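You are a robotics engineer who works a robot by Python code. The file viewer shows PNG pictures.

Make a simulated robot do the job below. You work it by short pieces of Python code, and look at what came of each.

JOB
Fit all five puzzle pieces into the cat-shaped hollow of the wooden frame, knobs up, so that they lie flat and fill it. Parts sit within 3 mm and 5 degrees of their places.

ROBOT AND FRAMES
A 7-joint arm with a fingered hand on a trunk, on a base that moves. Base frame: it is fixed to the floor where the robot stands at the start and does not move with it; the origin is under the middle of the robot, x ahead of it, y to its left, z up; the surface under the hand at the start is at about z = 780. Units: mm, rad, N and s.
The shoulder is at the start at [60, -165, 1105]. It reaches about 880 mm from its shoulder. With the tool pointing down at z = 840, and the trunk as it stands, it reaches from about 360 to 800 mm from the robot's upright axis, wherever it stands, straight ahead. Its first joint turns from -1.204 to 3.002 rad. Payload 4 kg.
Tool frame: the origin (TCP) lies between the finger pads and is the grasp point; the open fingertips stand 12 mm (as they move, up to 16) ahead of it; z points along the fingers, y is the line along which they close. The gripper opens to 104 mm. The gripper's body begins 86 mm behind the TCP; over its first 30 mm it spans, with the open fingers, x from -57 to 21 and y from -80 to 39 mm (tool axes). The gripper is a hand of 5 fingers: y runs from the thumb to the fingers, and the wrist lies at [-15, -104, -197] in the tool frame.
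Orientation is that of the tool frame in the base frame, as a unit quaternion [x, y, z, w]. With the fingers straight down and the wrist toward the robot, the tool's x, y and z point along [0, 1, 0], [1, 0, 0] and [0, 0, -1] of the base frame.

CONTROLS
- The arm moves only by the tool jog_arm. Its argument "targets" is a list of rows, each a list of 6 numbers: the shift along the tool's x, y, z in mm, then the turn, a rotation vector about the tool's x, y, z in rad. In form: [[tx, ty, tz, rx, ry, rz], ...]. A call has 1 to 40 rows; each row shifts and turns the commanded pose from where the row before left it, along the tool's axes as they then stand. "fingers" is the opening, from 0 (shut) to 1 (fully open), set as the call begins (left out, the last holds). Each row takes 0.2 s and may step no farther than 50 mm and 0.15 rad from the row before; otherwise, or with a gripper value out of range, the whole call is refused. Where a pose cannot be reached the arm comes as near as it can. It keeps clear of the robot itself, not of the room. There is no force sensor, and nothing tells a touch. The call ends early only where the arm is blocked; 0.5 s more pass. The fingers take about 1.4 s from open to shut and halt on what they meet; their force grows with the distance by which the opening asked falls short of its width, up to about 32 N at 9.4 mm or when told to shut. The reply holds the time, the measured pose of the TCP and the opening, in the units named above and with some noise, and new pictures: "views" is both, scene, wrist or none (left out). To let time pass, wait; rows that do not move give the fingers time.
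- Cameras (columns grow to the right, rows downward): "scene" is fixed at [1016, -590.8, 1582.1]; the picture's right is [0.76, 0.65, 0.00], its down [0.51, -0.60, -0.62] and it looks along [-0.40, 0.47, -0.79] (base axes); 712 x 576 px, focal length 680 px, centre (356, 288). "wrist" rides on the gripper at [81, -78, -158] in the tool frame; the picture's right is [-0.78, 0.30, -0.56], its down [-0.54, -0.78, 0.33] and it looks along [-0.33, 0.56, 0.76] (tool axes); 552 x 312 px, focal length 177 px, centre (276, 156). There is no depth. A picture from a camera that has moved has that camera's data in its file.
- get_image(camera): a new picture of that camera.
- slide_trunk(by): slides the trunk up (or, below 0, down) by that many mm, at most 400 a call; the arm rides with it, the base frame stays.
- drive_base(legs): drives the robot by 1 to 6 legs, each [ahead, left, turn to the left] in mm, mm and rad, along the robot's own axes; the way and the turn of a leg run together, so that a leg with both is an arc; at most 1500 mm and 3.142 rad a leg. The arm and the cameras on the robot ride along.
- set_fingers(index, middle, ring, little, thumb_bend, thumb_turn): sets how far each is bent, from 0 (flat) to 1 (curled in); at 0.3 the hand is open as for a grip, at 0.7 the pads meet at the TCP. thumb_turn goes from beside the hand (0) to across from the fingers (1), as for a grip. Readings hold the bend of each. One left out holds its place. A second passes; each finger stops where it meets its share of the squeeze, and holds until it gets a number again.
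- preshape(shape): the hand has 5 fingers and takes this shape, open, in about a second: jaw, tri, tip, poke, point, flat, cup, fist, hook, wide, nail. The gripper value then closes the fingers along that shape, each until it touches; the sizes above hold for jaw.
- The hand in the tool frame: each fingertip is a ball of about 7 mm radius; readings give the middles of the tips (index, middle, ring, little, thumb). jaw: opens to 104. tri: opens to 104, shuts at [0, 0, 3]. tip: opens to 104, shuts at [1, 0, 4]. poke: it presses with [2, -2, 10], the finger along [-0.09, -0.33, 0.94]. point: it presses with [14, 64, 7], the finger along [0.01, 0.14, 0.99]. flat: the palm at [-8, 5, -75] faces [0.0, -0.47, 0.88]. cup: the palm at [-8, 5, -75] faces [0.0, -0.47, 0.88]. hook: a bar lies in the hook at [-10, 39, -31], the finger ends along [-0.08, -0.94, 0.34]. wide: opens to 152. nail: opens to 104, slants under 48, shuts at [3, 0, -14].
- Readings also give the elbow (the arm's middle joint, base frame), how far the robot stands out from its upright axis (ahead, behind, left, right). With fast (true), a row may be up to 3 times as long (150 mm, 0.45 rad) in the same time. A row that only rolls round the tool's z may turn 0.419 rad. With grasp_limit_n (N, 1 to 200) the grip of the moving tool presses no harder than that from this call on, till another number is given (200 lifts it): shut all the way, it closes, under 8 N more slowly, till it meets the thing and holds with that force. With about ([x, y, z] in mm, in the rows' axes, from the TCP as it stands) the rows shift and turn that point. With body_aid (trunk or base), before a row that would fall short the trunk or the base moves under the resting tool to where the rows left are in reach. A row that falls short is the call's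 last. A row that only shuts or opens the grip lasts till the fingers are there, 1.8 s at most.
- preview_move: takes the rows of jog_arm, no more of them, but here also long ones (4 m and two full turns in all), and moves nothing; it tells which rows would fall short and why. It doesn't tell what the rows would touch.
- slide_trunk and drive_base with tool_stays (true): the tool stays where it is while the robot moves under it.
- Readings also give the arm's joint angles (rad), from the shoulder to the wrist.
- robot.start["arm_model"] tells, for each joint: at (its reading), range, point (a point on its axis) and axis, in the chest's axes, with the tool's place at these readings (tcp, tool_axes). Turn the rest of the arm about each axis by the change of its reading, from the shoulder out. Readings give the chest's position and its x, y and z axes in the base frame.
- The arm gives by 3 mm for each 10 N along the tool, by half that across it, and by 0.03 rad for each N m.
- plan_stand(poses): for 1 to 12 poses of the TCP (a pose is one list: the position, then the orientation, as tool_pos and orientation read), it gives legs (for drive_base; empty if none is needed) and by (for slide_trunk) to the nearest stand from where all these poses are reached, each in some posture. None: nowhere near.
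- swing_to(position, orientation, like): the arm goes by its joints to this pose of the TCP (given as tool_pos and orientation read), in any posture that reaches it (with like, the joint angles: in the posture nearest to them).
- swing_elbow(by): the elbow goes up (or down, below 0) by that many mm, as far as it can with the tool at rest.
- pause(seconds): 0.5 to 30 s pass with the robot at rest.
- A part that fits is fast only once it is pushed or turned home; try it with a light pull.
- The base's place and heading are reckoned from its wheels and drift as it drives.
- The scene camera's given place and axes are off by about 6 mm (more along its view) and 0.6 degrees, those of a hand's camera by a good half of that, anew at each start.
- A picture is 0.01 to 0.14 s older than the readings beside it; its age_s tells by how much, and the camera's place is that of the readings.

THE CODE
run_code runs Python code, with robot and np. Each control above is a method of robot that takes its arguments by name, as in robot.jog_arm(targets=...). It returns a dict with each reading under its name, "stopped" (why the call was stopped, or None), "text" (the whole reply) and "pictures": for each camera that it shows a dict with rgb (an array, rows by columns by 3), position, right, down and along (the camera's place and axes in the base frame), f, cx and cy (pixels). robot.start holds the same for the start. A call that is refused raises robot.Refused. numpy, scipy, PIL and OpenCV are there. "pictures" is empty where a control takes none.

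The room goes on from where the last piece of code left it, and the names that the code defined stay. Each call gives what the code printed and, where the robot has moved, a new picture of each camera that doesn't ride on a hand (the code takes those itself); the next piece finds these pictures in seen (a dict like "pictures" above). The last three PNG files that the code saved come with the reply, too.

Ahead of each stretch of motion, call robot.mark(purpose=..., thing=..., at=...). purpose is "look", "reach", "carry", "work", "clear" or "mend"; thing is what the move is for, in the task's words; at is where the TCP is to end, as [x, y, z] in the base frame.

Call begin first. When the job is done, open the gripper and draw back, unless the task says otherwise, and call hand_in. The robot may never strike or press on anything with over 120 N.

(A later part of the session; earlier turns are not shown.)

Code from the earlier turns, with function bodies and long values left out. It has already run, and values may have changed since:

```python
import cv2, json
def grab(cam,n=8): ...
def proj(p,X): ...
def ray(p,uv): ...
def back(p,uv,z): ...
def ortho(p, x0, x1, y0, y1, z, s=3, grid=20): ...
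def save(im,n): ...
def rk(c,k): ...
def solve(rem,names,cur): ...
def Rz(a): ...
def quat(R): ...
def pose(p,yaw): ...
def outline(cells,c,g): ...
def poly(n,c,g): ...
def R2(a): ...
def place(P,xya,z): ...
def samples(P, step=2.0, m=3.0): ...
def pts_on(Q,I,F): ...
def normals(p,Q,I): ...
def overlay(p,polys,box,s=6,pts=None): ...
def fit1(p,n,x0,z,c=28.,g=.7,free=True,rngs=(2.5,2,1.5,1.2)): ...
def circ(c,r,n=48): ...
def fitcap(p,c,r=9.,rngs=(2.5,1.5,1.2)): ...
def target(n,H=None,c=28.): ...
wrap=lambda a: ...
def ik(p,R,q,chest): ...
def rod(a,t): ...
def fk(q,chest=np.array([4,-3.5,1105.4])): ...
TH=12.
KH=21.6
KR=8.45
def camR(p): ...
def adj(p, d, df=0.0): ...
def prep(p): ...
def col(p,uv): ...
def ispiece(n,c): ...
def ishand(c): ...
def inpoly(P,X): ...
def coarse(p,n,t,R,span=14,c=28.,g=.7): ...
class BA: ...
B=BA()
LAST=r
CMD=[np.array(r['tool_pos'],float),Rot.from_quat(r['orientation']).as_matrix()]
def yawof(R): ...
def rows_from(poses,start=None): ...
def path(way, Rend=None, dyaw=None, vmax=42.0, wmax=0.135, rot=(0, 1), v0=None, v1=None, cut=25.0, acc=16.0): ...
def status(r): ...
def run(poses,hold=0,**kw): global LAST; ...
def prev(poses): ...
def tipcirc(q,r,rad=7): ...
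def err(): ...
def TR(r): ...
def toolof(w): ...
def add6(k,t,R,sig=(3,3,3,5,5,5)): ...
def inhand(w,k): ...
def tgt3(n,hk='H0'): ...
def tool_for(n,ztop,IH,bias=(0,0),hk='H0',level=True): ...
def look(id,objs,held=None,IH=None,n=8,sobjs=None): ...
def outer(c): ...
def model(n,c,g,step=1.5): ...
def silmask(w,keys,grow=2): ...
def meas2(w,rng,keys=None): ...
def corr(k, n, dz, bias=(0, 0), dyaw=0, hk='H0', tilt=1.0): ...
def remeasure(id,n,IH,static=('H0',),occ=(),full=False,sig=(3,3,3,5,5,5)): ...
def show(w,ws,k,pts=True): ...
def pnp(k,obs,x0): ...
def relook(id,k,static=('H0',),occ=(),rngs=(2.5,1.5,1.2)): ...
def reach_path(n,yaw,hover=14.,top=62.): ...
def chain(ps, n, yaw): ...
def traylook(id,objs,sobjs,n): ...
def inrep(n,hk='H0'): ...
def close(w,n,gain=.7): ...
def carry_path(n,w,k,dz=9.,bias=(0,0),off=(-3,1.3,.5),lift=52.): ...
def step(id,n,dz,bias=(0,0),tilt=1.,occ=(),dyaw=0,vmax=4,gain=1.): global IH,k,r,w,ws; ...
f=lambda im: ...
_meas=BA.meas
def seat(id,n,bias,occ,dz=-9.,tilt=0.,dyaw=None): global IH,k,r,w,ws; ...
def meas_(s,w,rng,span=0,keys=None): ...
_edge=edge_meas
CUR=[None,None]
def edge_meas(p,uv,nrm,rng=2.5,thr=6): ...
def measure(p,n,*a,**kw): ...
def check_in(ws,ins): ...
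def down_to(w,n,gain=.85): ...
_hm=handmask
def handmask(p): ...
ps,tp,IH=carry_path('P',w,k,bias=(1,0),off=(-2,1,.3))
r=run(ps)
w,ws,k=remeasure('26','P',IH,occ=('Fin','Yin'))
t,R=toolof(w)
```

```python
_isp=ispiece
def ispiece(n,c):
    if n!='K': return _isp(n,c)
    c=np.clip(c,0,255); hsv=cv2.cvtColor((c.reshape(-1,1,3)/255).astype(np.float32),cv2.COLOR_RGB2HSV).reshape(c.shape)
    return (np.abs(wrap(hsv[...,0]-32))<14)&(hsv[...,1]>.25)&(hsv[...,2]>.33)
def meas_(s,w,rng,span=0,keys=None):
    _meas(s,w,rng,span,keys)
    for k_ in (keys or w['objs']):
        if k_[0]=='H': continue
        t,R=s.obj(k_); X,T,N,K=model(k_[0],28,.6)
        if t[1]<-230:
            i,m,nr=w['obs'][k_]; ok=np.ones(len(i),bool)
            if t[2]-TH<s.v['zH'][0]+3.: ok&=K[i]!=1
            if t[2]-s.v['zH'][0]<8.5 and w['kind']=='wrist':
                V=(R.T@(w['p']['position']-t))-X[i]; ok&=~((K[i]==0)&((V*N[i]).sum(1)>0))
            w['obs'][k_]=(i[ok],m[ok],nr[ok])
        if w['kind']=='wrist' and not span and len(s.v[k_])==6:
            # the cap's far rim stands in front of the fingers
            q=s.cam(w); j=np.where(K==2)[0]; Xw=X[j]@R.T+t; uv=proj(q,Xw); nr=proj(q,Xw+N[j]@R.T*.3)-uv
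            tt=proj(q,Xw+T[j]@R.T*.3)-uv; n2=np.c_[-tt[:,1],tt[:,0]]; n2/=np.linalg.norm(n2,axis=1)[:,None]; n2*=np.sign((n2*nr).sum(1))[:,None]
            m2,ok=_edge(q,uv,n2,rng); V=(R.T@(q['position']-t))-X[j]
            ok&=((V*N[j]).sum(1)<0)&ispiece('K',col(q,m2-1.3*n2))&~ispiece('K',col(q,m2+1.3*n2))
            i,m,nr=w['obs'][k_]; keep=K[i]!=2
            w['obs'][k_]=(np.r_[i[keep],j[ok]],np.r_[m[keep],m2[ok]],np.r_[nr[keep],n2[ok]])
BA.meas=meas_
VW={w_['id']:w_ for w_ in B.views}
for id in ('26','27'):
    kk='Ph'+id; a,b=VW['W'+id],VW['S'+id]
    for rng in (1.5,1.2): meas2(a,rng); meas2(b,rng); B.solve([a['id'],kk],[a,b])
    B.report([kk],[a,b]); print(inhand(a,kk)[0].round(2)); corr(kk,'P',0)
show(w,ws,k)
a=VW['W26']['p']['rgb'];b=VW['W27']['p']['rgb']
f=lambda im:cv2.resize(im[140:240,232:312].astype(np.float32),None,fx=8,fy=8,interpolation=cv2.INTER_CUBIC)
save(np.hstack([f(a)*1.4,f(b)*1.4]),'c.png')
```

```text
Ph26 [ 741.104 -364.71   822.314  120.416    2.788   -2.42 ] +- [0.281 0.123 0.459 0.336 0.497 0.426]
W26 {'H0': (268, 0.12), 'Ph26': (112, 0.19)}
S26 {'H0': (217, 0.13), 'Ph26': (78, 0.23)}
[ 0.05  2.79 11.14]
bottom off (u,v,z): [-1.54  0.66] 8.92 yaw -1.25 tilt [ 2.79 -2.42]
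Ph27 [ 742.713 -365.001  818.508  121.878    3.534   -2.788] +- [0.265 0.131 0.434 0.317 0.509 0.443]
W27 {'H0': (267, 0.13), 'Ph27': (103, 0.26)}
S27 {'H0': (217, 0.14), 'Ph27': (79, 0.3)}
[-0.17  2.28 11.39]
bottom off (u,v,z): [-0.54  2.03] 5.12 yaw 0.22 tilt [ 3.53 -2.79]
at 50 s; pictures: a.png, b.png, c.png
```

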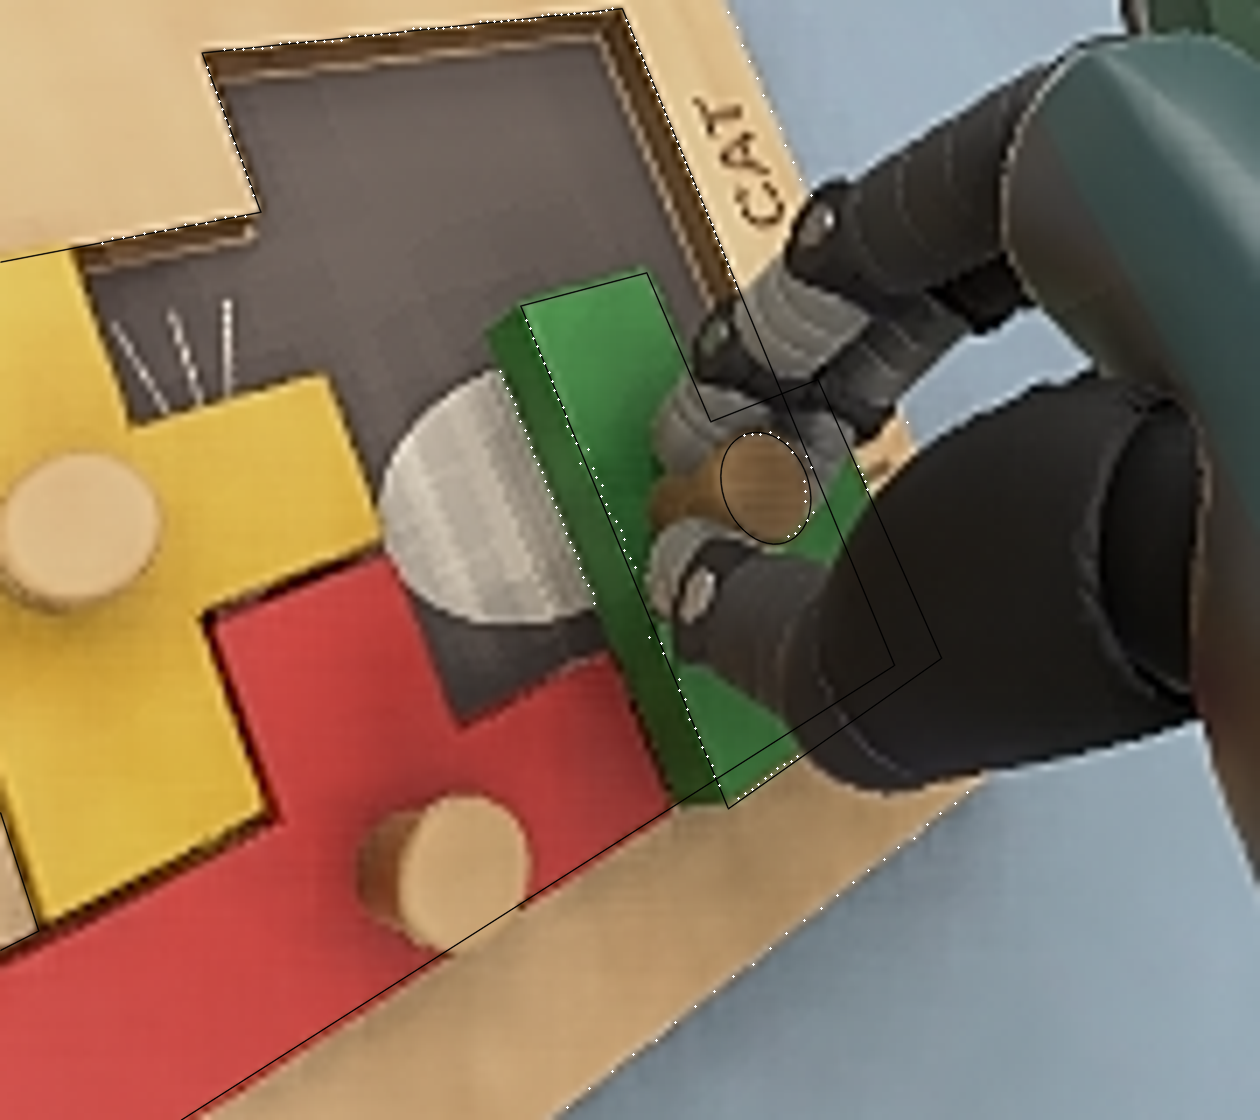

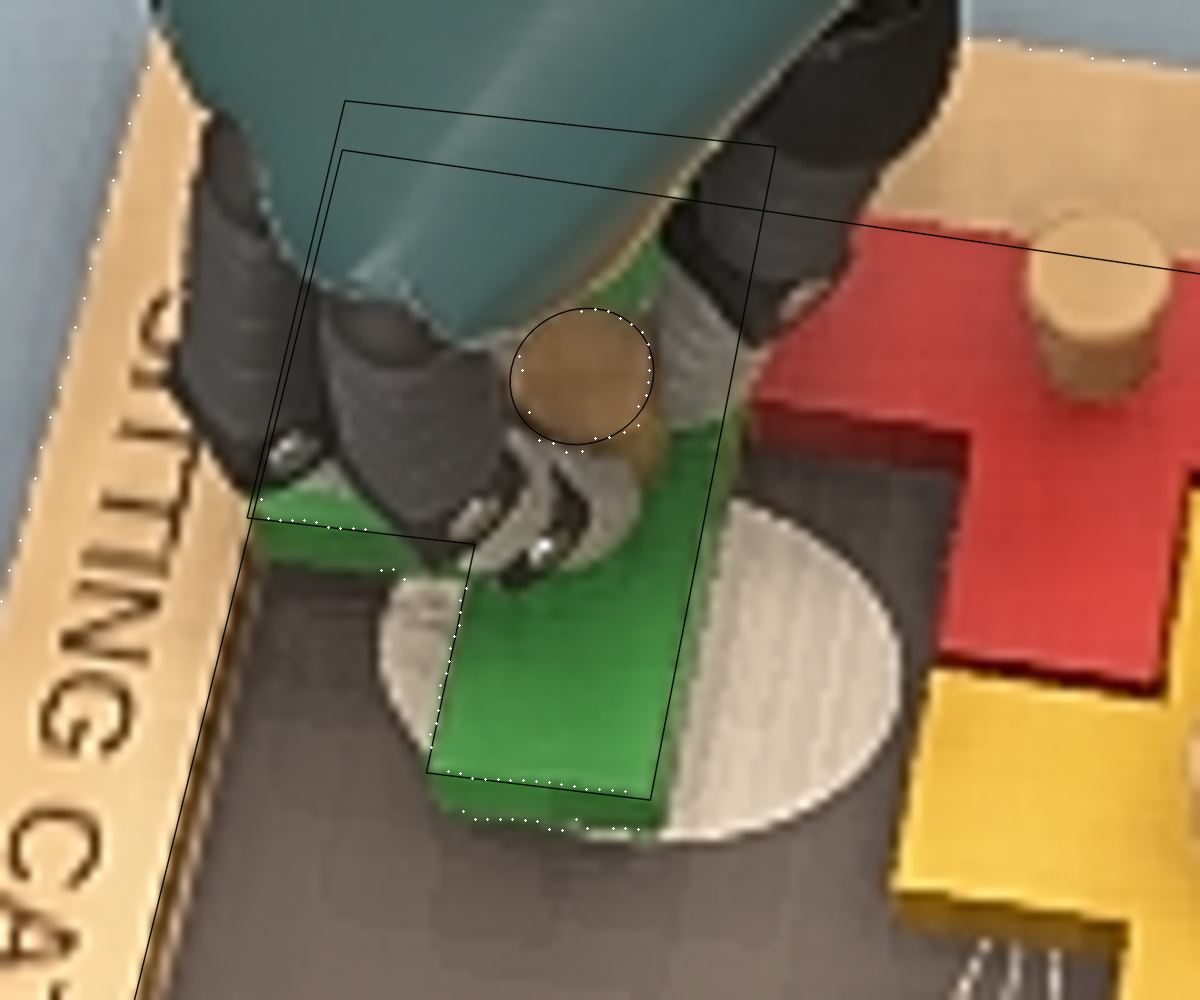

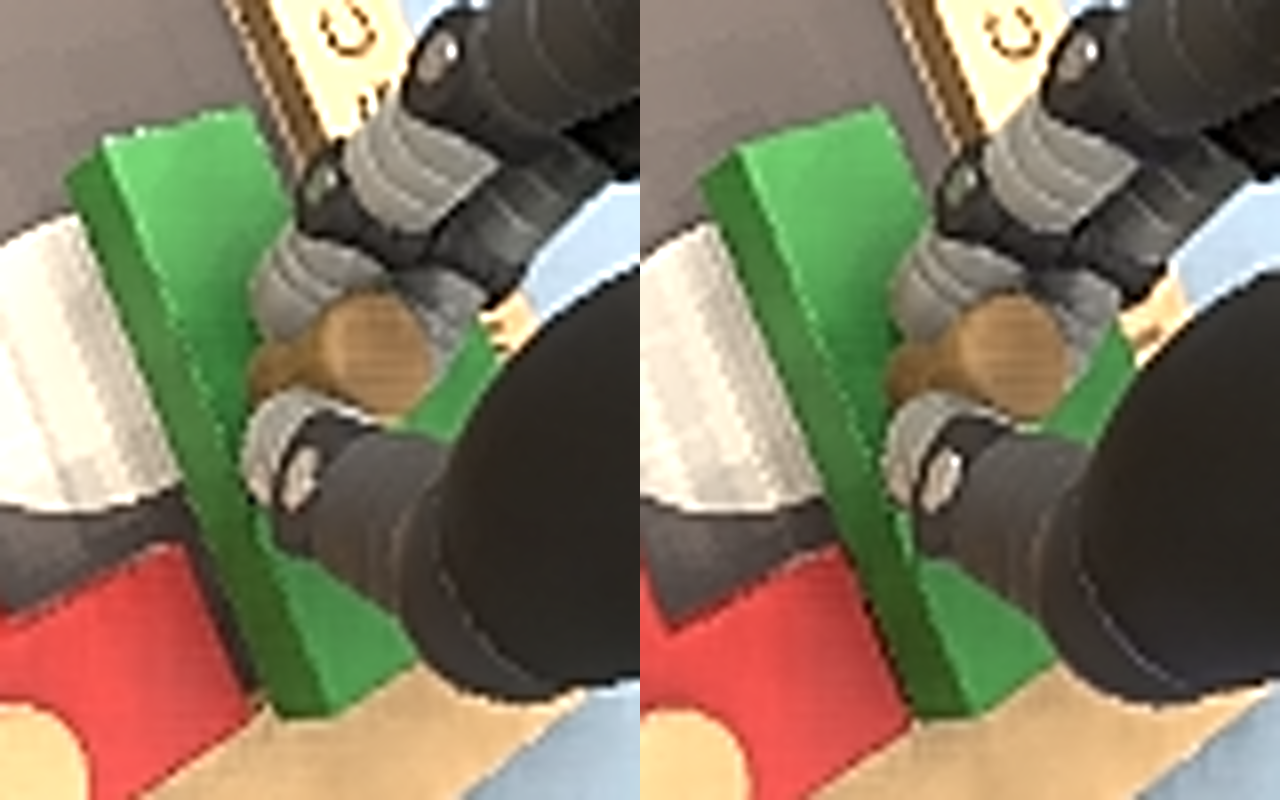

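```python
HP=np.zeros((312,552),np.uint8)
cv2.fillPoly(HP,[np.round(np.array([(635,480),(640,400),(678,350),(688,305),(730,275),(772,240),(785,185),(830,160),(1060,50),(2600,0),(2600,1380),(1260,1380),(1200,740),(880,835),(795,795),(765,735),(665,685),(630,600),(635,540)])/7+[170,115]).astype(np.int32)],1); HP=HP>0
def measure(p,n,t,R,rng,c=28.,g=.7,kinds=(0,1,2),mask=None):
    X,T,N,K=model(n,c,g); Xw=X@R.T+t; wrist=p['rgb'].shape[0]==312
    uv=proj(p,Xw); tt=proj(p,Xw+T@R.T*.5)-uv; tt/=np.linalg.norm(tt,axis=1)[:,None]; nr=np.c_[-tt[:,1],tt[:,0]]
    nr*=np.sign(((proj(p,Xw+N@R.T*.5)-uv)*nr).sum(1))[:,None]
    CUR[0],CUR[1]=n,K; m,ok=edge_meas(p,uv,nr,rng); CUR[0]=None
    ok&=((Xw-p['position'])@p['along']>20)&np.isin(K,kinds)
    V=(R.T@(p['position']-t))-X; V/=np.linalg.norm(V,axis=1)[:,None]
    sw=((proj(p,(X-[0,0,1]*np.where(K==1,-TH,TH if n!='H' else 10)[:,None])@R.T+t)-uv)*nr).sum(1)
    front=(V*N).sum(1)>0
    ok&=~((K==1)&(~front|(np.abs(sw)<2.5)))
    ok&=~((K==0)&front&(np.abs(sw)<2.0)&(np.abs(sw)>.4))
    if n!='H':
        ss=np.arange(1.5,45,1.); Y=X[:,None]+V[:,None]*ss[None,:,None]
        ok&=~((K<2)&((np.hypot(Y[...,0],Y[...,1])<KR+2)&(Y[...,2]>0)&(Y[...,2]<KH+1)).any(1))
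        ok&=~((K==1)&(inpoly(poly(n,c,g),Y)&(Y[...,2]<0)).any(1))
    ci=col(p,m-1.5*nr); co=col(p,m+1.8*nr); H_,W_=p['rgb'].shape[:2]
    at=lambda M,u:M[np.clip(u[:,1].astype(int),0,H_-1),np.clip(u[:,0].astype(int),0,W_-1)]
    if wrist: hd=ishand(co)&(at(HP,m+1.8*nr)|OPEN[0])
    else: hd=((co.max(-1)-co.min(-1))<10)&(co.max(-1)<135)
    ok&=np.where(K==2,ispiece('K',ci),ispiece(n,ci))&~(hd&(n!='H'))
    if mask is not None: ok&=~at(mask,m)
    return np.where(ok)[0],m[ok],nr[ok]
OPEN=[False]
for id in ('26','27'):
    kk='Ph'+id; a,b=VW['W'+id],VW['S'+id]
    for rng in (1.5,1.2): meas2(a,rng); meas2(b,rng); B.solve([a['id'],kk],[a,b])
    B.report([kk],[a,b]); print(inhand(a,kk)[0].round(2)); corr(kk,'P',0)
step('28','P',4.0,bias=(1.5,.6),occ=('Fin','Yin'),tilt=.9)
```

```text
Ph26 [ 741.165 -364.759  822.411  120.476    2.82    -2.815] +- [0.197 0.107 0.344 0.283 0.455 0.4  ]
W26 {'H0': (268, 0.12), 'Ph26': (132, 0.19)}
S26 {'H0': (217, 0.13), 'Ph26': (107, 0.22)}
[ 0.15  2.8  11.05]
bottom off (u,v,z): [-1.42  0.76] 9.02 yaw -1.19 tilt [ 2.82 -2.81]
Ph27 [ 743.09  -365.116  819.14   122.       3.171   -3.132] +- [0.207 0.11  0.346 0.269 0.425 0.395]
W27 {'H0': (267, 0.14), 'Ph27': (129, 0.26)}
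S27 {'H0': (217, 0.14), 'Ph27': (94, 0.31)}
[ 0.25  2.26 10.77]
bottom off (u,v,z): [-0.14  2.31] 5.76 yaw 0.34 tilt [ 3.17 -3.13]
bottom off (u,v,z): [-0.14  2.31] 5.76 yaw 0.34 tilt [ 3.17 -3.13]
t 50.6 stopped None pos [745.0, -366.2, 828.6] yaw -106.16 err [-2.67  1.15  0.52] [ 0.24 -0.05  0.21] w 9.9
  tips [[8.6, 10.0, 3.3], [-9.2, 10.4, 2.8], [-0.3, -9.8, 1.5]] q [1.775, 0.7, -2.11, 1.691, -1.672, 1.831, -0.356] chest [250.5, -101.7, 1103.5]
[0.68, 0.67, 1.0, 1.0, 0.67, 1.0]
W28 [-0.29   2.105 -1.929 -0.002  0.001 -0.002] +- [0.27  0.305 0.104 0.001 0.001 0.001]
Ph28 [ 743.559 -367.192  816.939  122.656   -0.126   -0.582] +- [0.201 0.105 0.309 0.261 0.424 0.379]
W28 {'H0': (266, 0.13), 'Ph28': (130, 0.17)}
S28 {'H0': (219, 0.13), 'Ph28': (92, 0.18)}
in hand [ 0.46  2.19 10.81]
bottom off (u,v,z): [2.18 0.8 ] 3.52 yaw 1.0 tilt [-0.13 -0.58]
vis-cmd [-3.37  2.92 -0.49]
at 51 s; pictures: scene, a.png, b.png
```

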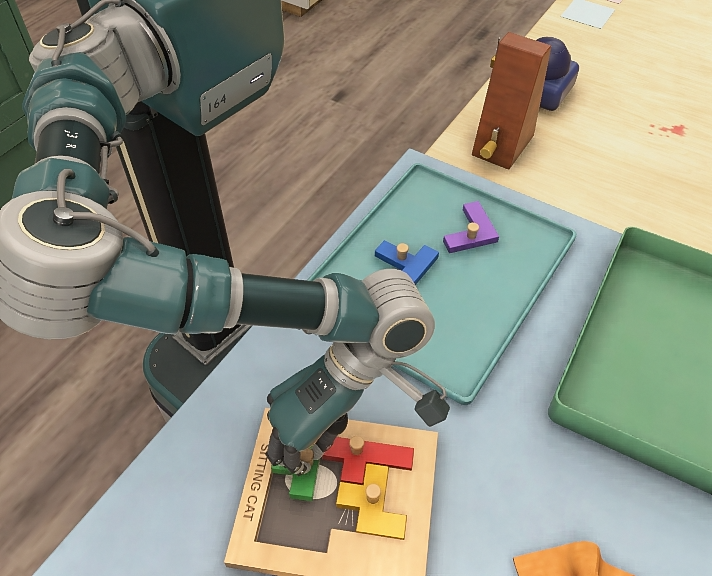

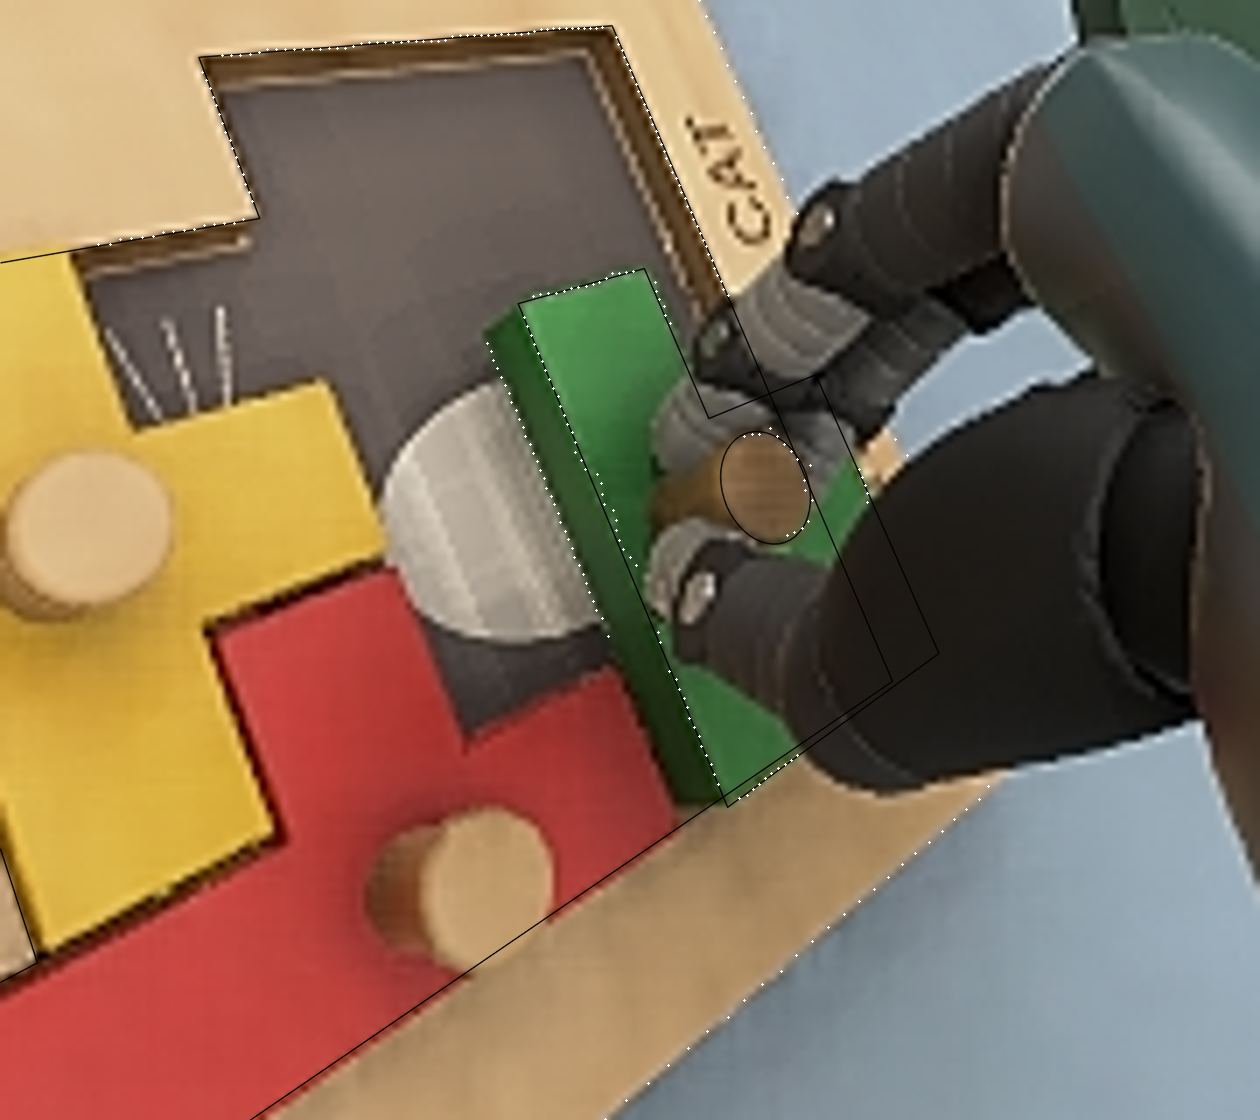

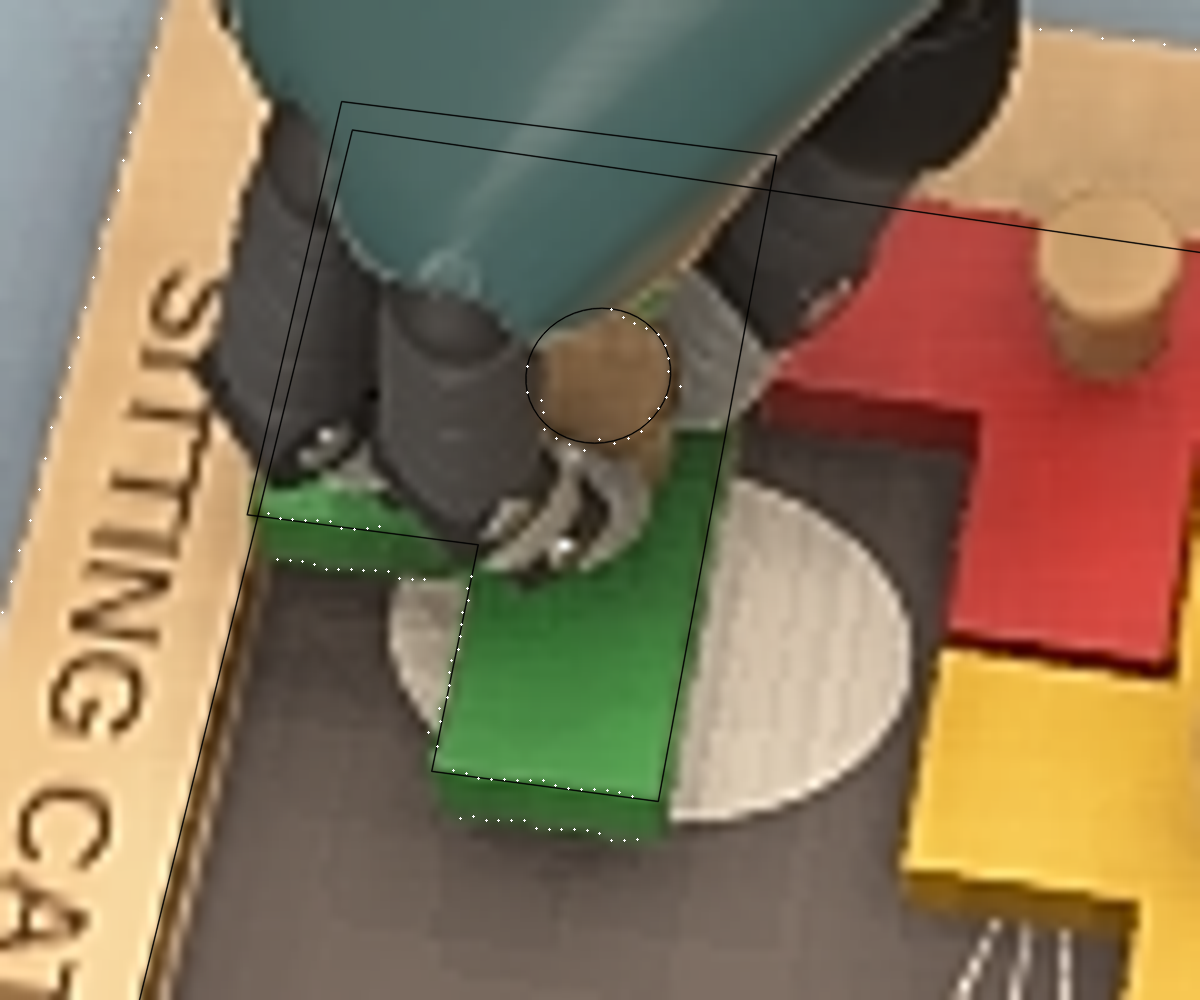

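```python
step('29','P',-3.5,bias=(1.6,.6),occ=('Fin','Yin'),tilt=0,vmax=3,dyaw=.1)
```

```text
bottom off (u,v,z): [2.18 0.8 ] 3.52 yaw 1.0 tilt [-0.13 -0.58]
t 51.6 stopped None pos [745.0, -366.3, 820.1] yaw -107.31 err [-2.19  0.72 -0.97] [ 0.33  0.02 -0.05] w 9.9
  tips [[8.6, 10.0, 3.3], [-9.2, 10.4, 2.8], [-0.3, -9.8, 1.5]] q [1.759, 0.695, -2.11, 1.676, -1.667, 1.826, -0.342] chest [250.6, -101.8, 1103.5]
[0.68, 0.67, 1.0, 1.0, 0.67, 1.0]
W29 [ 0.172  0.9   -0.876  0.     0.001 -0.001] +- [0.269 0.294 0.099 0.001 0.001 0.001]
Ph29 [ 743.045 -367.199  810.719  121.202    0.233    0.009] +- [0.227 0.132 0.34  0.343 0.514 0.431]
W29 {'H0': (262, 0.16), 'Ph29': (94, 0.17)}
S29 {'H0': (216, 0.14), 'Ph29': (60, 0.25)}
in hand [ 0.38  2.22 10.78]
bottom off (u,v,z): [1.79 0.29] -2.7 yaw -0.46 tilt [0.23 0.01]
vis-cmd [-3.24  2.56  0.28]
at 52 s; pictures: scene, a.png, b.png
```

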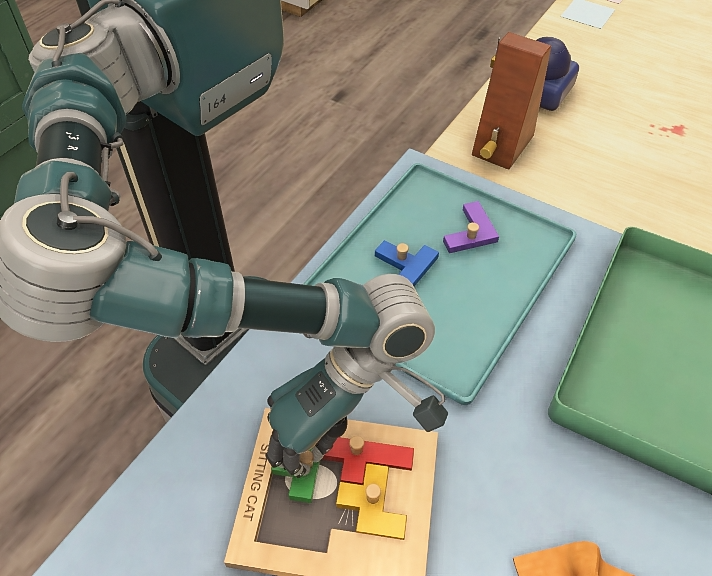

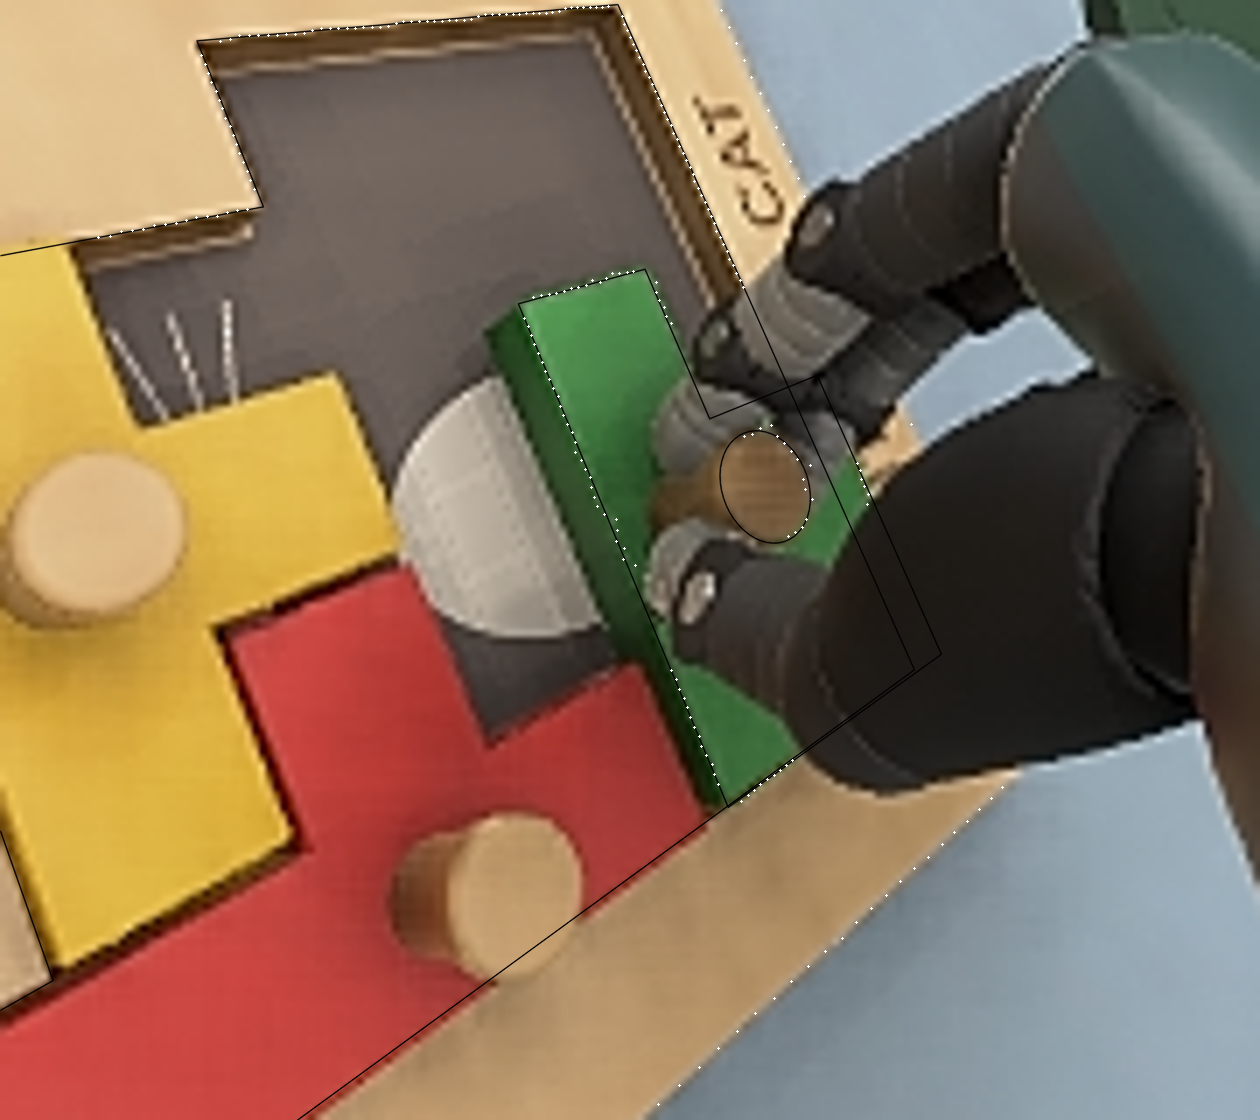

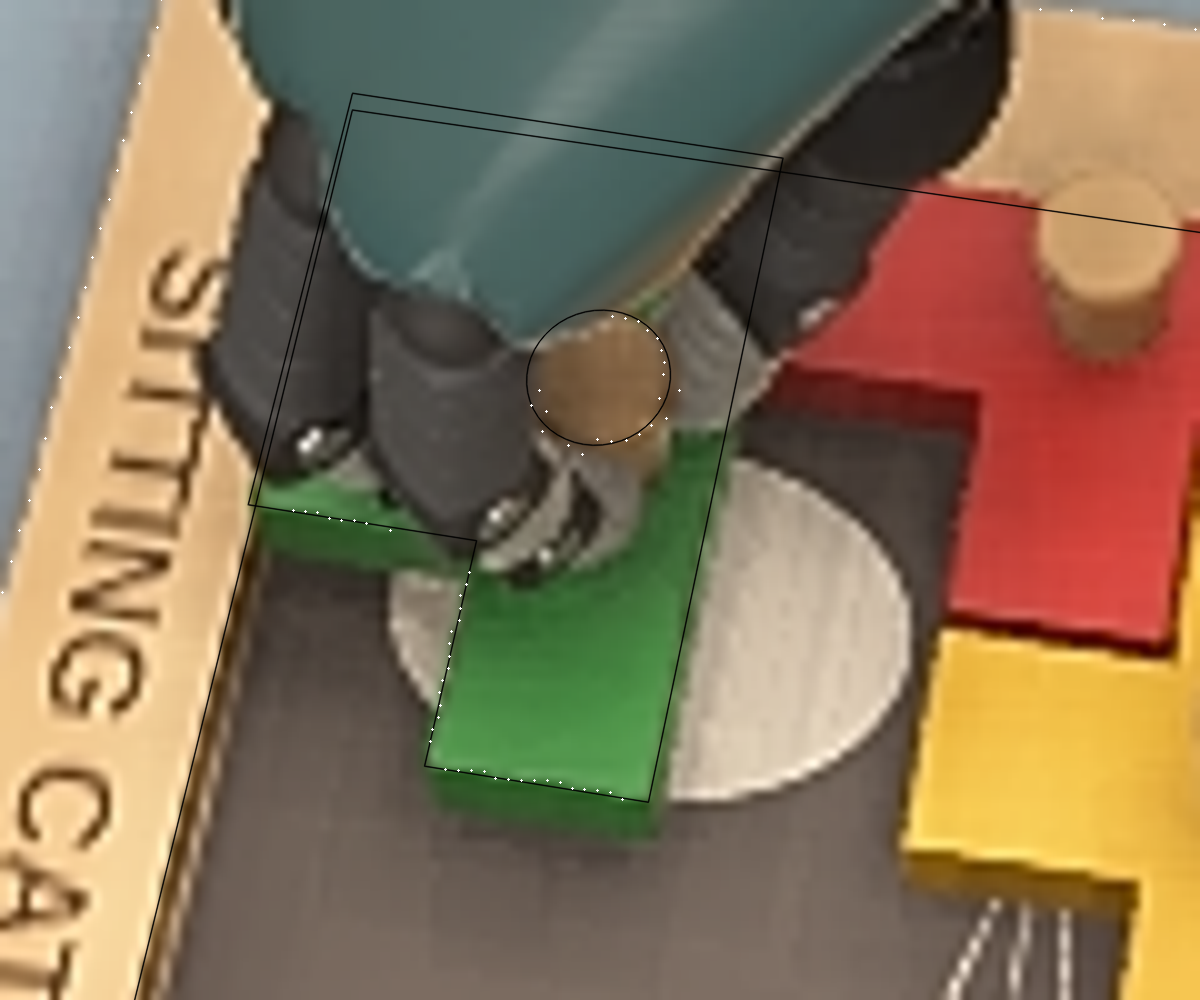

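```python
seat('30','P',(-.6,0.),('Fin','Yin'),dz=-9.,tilt=0,dyaw=-.15)
```

```text
bottom off (u,v,z): [1.79 0.29] -2.7 yaw -0.46 tilt [0.23 0.01]
t 52.6 stopped None pos [743.1, -364.3, 816.8] yaw -106.97 err [-2.58  0.82  2.03] [ 0.24  0.16 -0.02] w 9.9
  tips [[8.6, 10.0, 3.3], [-9.2, 10.4, 2.8], [-0.3, -9.8, 1.5]] q [1.749, 0.689, -2.112, 1.677, -1.674, 1.817, -0.34] chest [250.3, -101.8, 1103.6]
[0.68, 0.67, 1.0, 1.0, 0.67, 1.0]
W30 [ 0.312  1.2   -0.592 -0.005  0.002  0.004] +- [0.261 0.291 0.094 0.001 0.001 0.001]
Ph30 [ 741.759 -365.364  805.359  121.753    0.006   -0.36 ] +- [0.236 0.134 0.34  0.434 0.484 0.475]
W30 {'H0': (266, 0.14), 'Ph30': (55, 0.11)}
S30 {'H0': (215, 0.14), 'Ph30': (62, 0.26)}
in hand [ 0.31  2.25 10.75]
bottom off (u,v,z): [-0.37  0.2 ] -8.06 yaw 0.09 tilt [ 0.01 -0.36]
vis-cmd [-2.95  2.48  1.19]
at 53 s; pictures: scene, a.png, b.png
```

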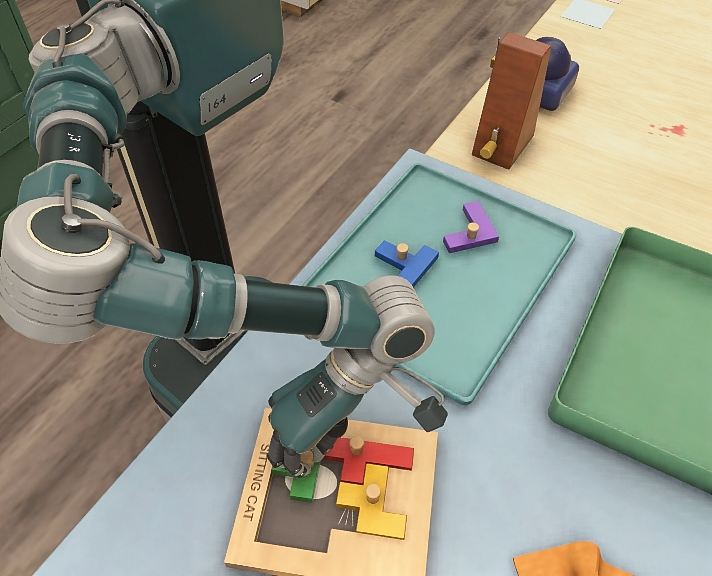

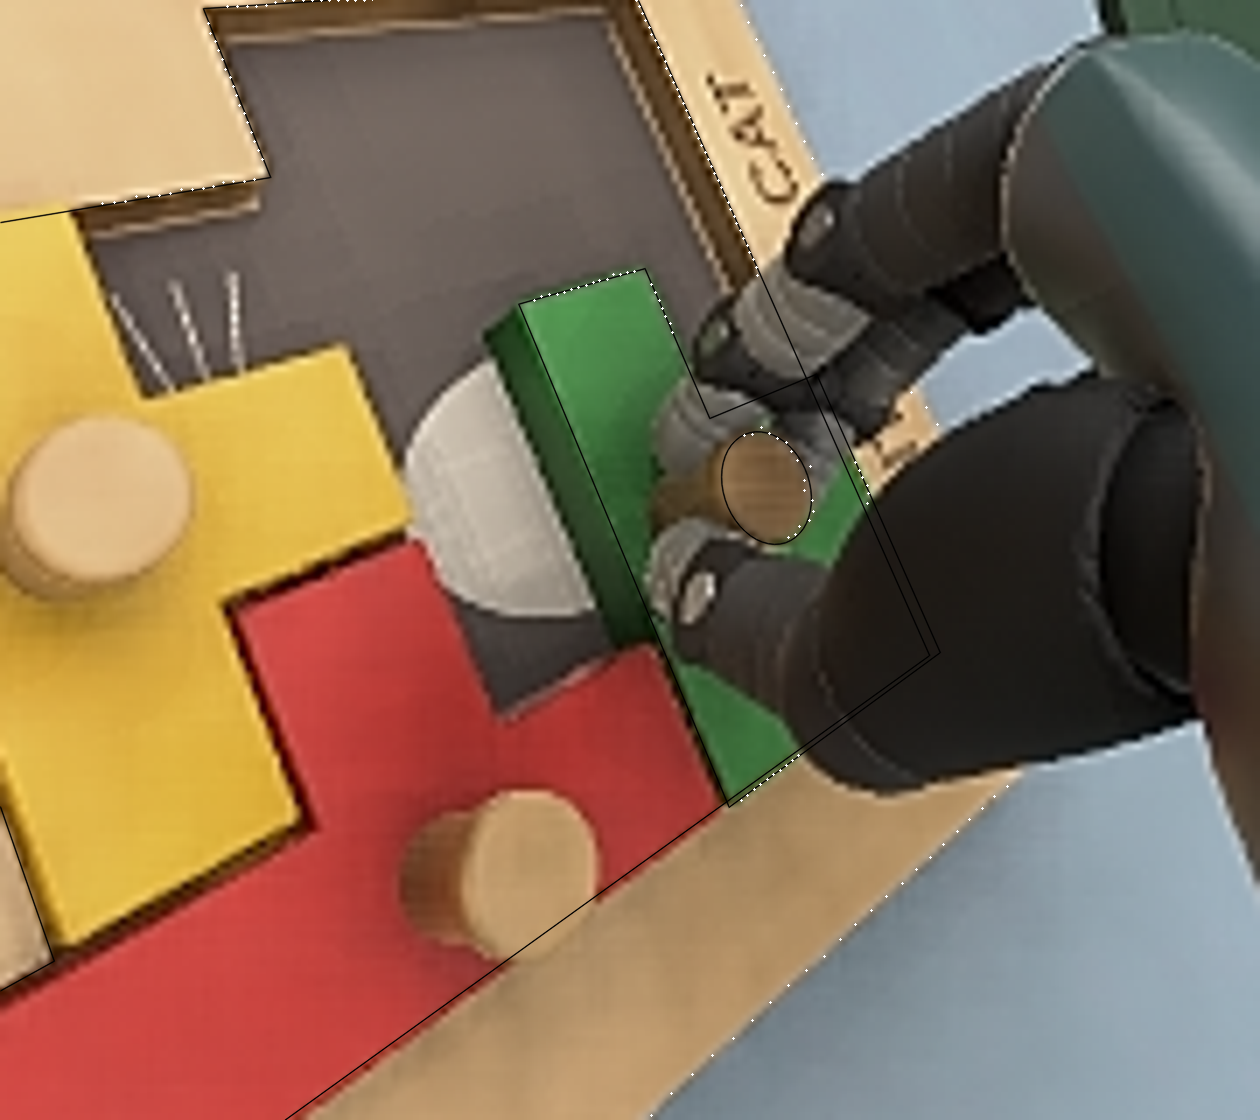

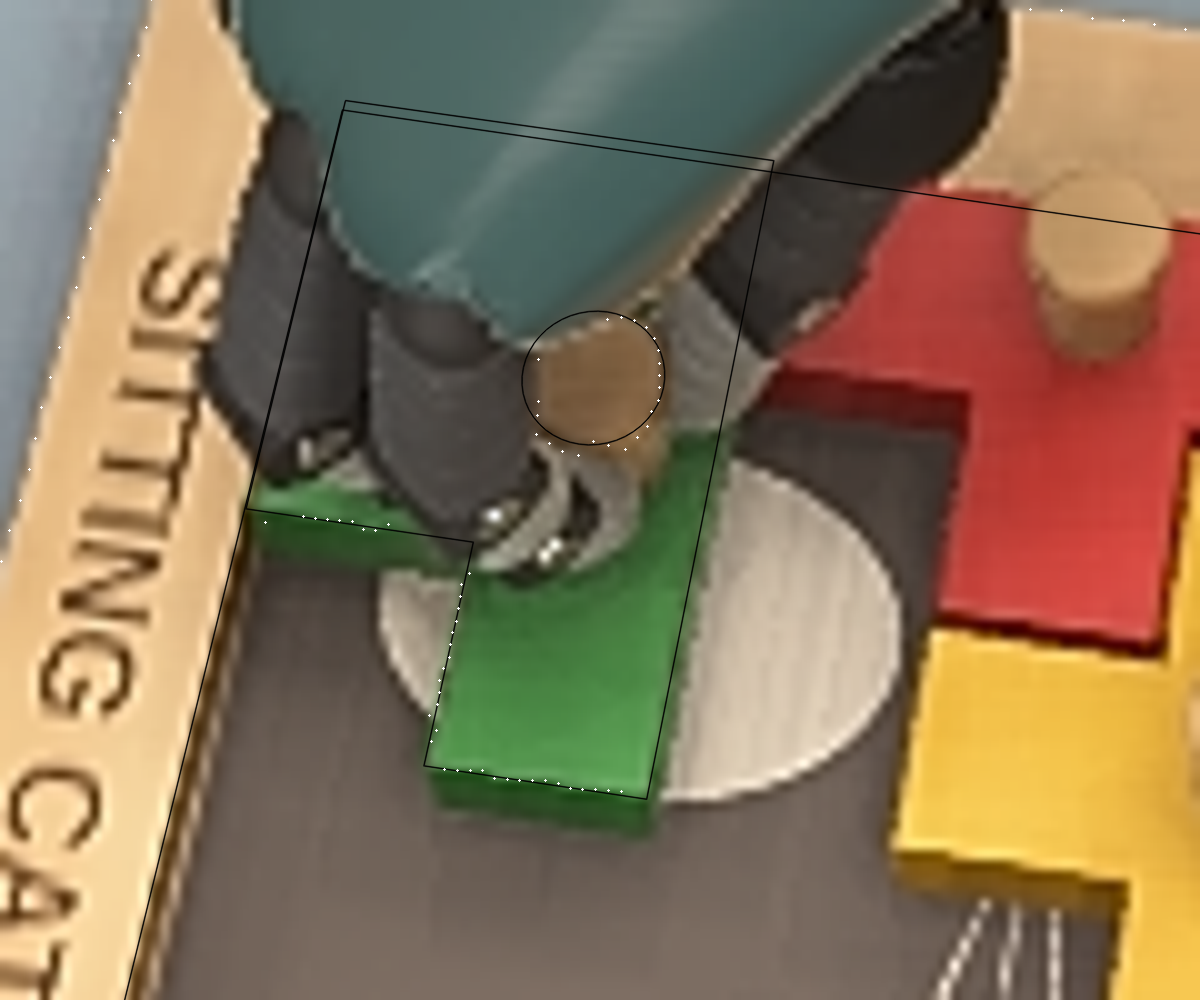

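```python
def release(name):
    robot.mark(purpose='clear',thing=name,at=[float(v) for v in np.array(LAST['tool_pos'])+[0,0,4]])
    return run([(CMD[0]+[0,0,z],CMD[1]) for z in (1.,2.5,4.)],fingers=.33)
r=release('green puzzle piece')
OFF=np.array([-2.,1.,.5])
ps,des=reach_path('V',12); print(len(ps)); chain(ps,'V',12)
print([ (round(p[0]),round(p[1]),round(p[2]),round(yawof(R))) for p,R in ps])
Wn=grab('wrist',4); save(overlay(Wn,[],(170,115,350,275),6),'a.png')
```

```text
t 53.6 stopped None pos [743.5, -363.7, 820.3] yaw -106.97 err [-2.18  1.42  1.53] [ 0.24  0.16 -0.02] w 27.8
  tips [[7.9, 20.8, 4.4], [-8.7, 22.1, 3.8], [0.2, -21.4, 2.8]] q [1.756, 0.691, -2.108, 1.682, -1.67, 1.824, -0.342] chest [250.4, -101.7, 1103.5]
20
place yaw -103.71844202088101
27 every row is in reach
fingertips at the last pose, as now bent (base frame): [[748.0, -451.0, 812.0], [731.0, -447.0, 812.0], [722.0, -416.0, 878.0], [711.0, -411.0, 883.0], [751.0, -405.0, 814.0]]
[(746, -365, 836, -107), (745, -359, 867, -106), (740, -325, 878, -98), (735, -294, 878, -91), (731, -267, 878, -84), (727, -241, 878, -76), (724, -217, 878, -69), (720, -194, 878, -62), (717, -171, 878, -54), (713, -148, 878, -47), (710, -126, 878, -39), (707, -103, 878, -32), (703, -79, 878, -25), (700, -55, 878, -17), (696, -29, 878, -10), (692, -1, 878, -3), (687, 31, 878, 5), (682, 66, 870, 12), (680, 75, 844, 12), (680, 75, 830, 12)]
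at 54 s; pictures: scene, a.png
```

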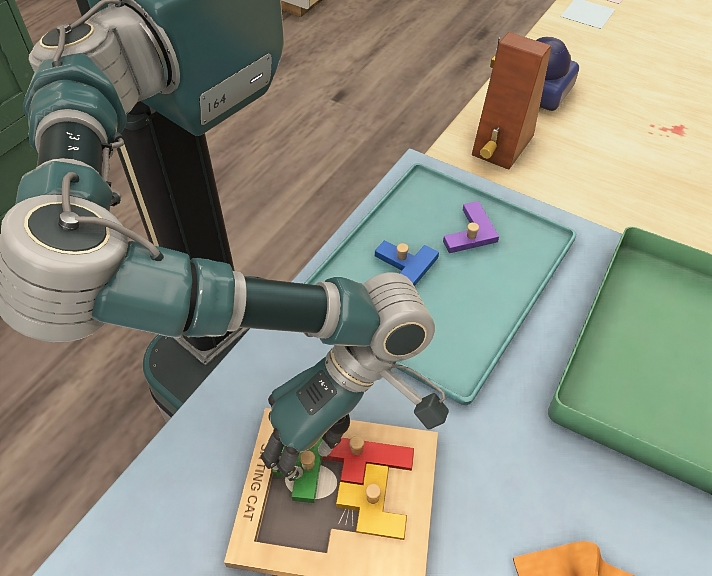

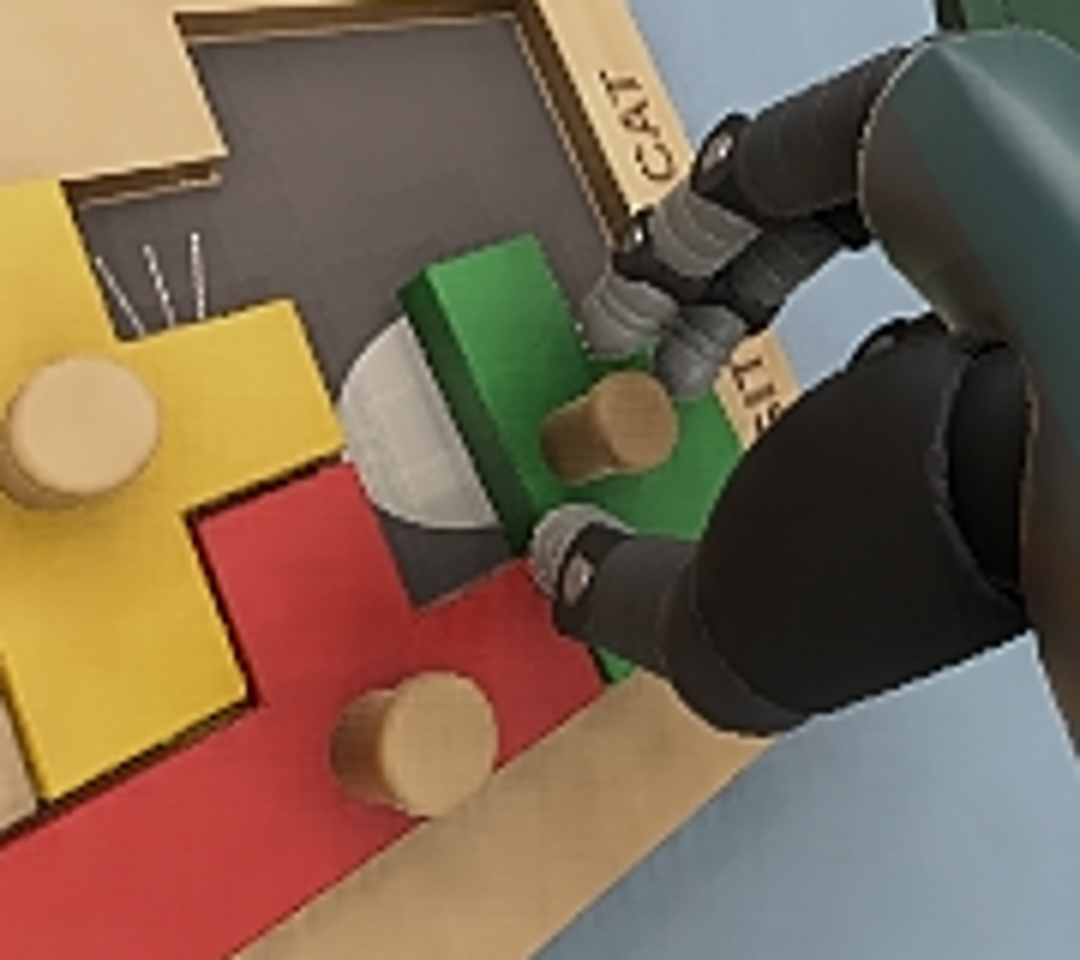

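```python
robot.mark(purpose='reach',thing='purple puzzle piece',at=[float(v) for v in des+OFF-[0,0,14]])
r=run(ps)
OPEN[0]=True
w,ws=traylook('31',['V0'],['H0'],'V')
check_in(ws,'FYP')
save(B.draw(w,(130,100,370,280),5),'a.png')
```

```text
t 58.2 stopped None pos [677.6, 76.3, 830.0] yaw 11.93 err [-2.61  1.27  0.27] [ 0.06  0.25 -0.07] w 35.9
  tips [[8.0, 23.4, 4.2], [-8.3, 24.1, 4.6], [0.5, -25.3, 2.8]] q [1.766, -0.009, -1.969, 1.911, -2.187, 1.272, -1.234] chest [251.1, -100.2, 1104.8]
W31 [ 0.665  0.037 -0.152 -0.     0.002 -0.001] +- [0.356 0.341 0.37  0.002 0.002 0.002]
W31 {'V0': (181, 0.27)}
knob in tool [ 0.11  1.61 28.89] vis-cmd [-3.11  0.76  2.39]
Traceback (most recent call last):
  File "code45", line 24, in check_in
    ws['objs']=['H0']+[n+'in' for n in ins]; ws['occ']=[n+'in' for n in ins]; meas2(ws,1.5,['H0'])
                                                                              ~~~~~^^^^^^^^^^^^^^^
  File "code22", line 21, in meas2
    w['mask']=w['hm']|silmask(w,occ) if occ else w['hm']
                      ~~~~~~~^^^^^^^
  File "code22", line 7, in silmask
    t,R=B.obj(k); Q=poly(k[0],B.v['c'][0],0)
        ~~~~~^^^
  File "code12", line 16, in obj
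    v=s.v if v is None else v; x=v[k]
                                 ~^^^
KeyError: 'Pin'
at 58 s; pictures: scene
```

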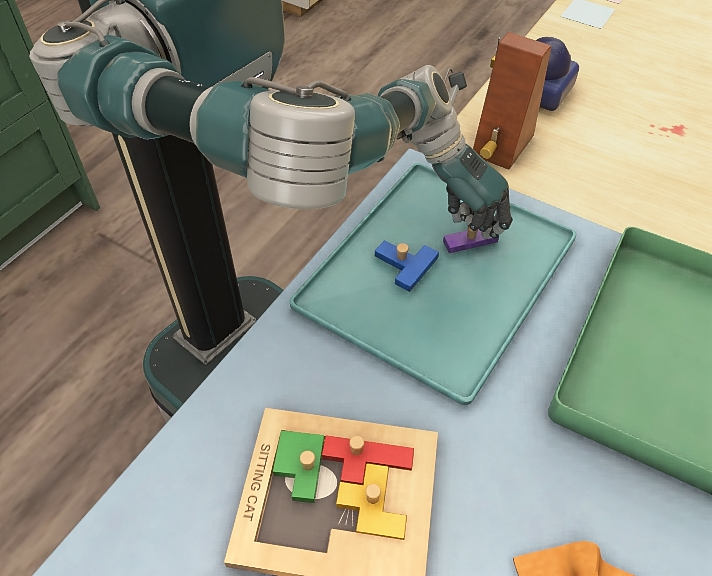

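```python
B.add('Pin',tgt3('P'),[3,3,5])
check_in(ws,'FYP')
r=down_to(w,'V')
w,ws=traylook('32',['V0'],['H0'],'V')
save(B.draw(w,(170,115,350,275),7),'a.png')
```

```text
Fin [ 827.99  -345.717  -58.404] +- [0.079 0.077 0.141]
Yin [ 774.898 -311.759   31.662] +- [0.099 0.093 0.13 ]
Pin [ 742.777 -364.845  123.681] +- [0.113 0.105 0.255]
S31 {'H0': (245, 0.13), 'Fin': (221, 0.18), 'Yin': (201, 0.16), 'Pin': (143, 0.19)}
F off (u,v) [0.24 0.17] yaw -0.07
Y off (u,v) [-0.75  0.7 ] yaw 0.0
P off (u,v) [-0.31  1.28] yaw 2.02
frame moved [-0.01  0.06  0.  ]
t 59.9 stopped None pos [679.3, 75.6, 815.3] yaw 11.86 err [-1.92  0.35  1.46] [ 0.13  0.34 -0.14] w 35.9
  tips [[8.0, 23.4, 4.2], [-8.3, 24.1, 4.6], [0.5, -25.3, 2.8]] q [1.737, -0.014, -1.995, 1.899, -2.224, 1.26, -1.218] chest [251.1, -100.2, 1104.8]
W32 [ 1.051 -0.515 -1.238  0.     0.002  0.001] +- [0.338 0.324 0.365 0.002 0.002 0.002]
W32 {'V0': (143, 0.25)}
knob in tool [ 0.92  0.22 12.75] vis-cmd [-2.63  0.02  2.13]
at 60 s; pictures: scene, b.png, c.png, a.png
```

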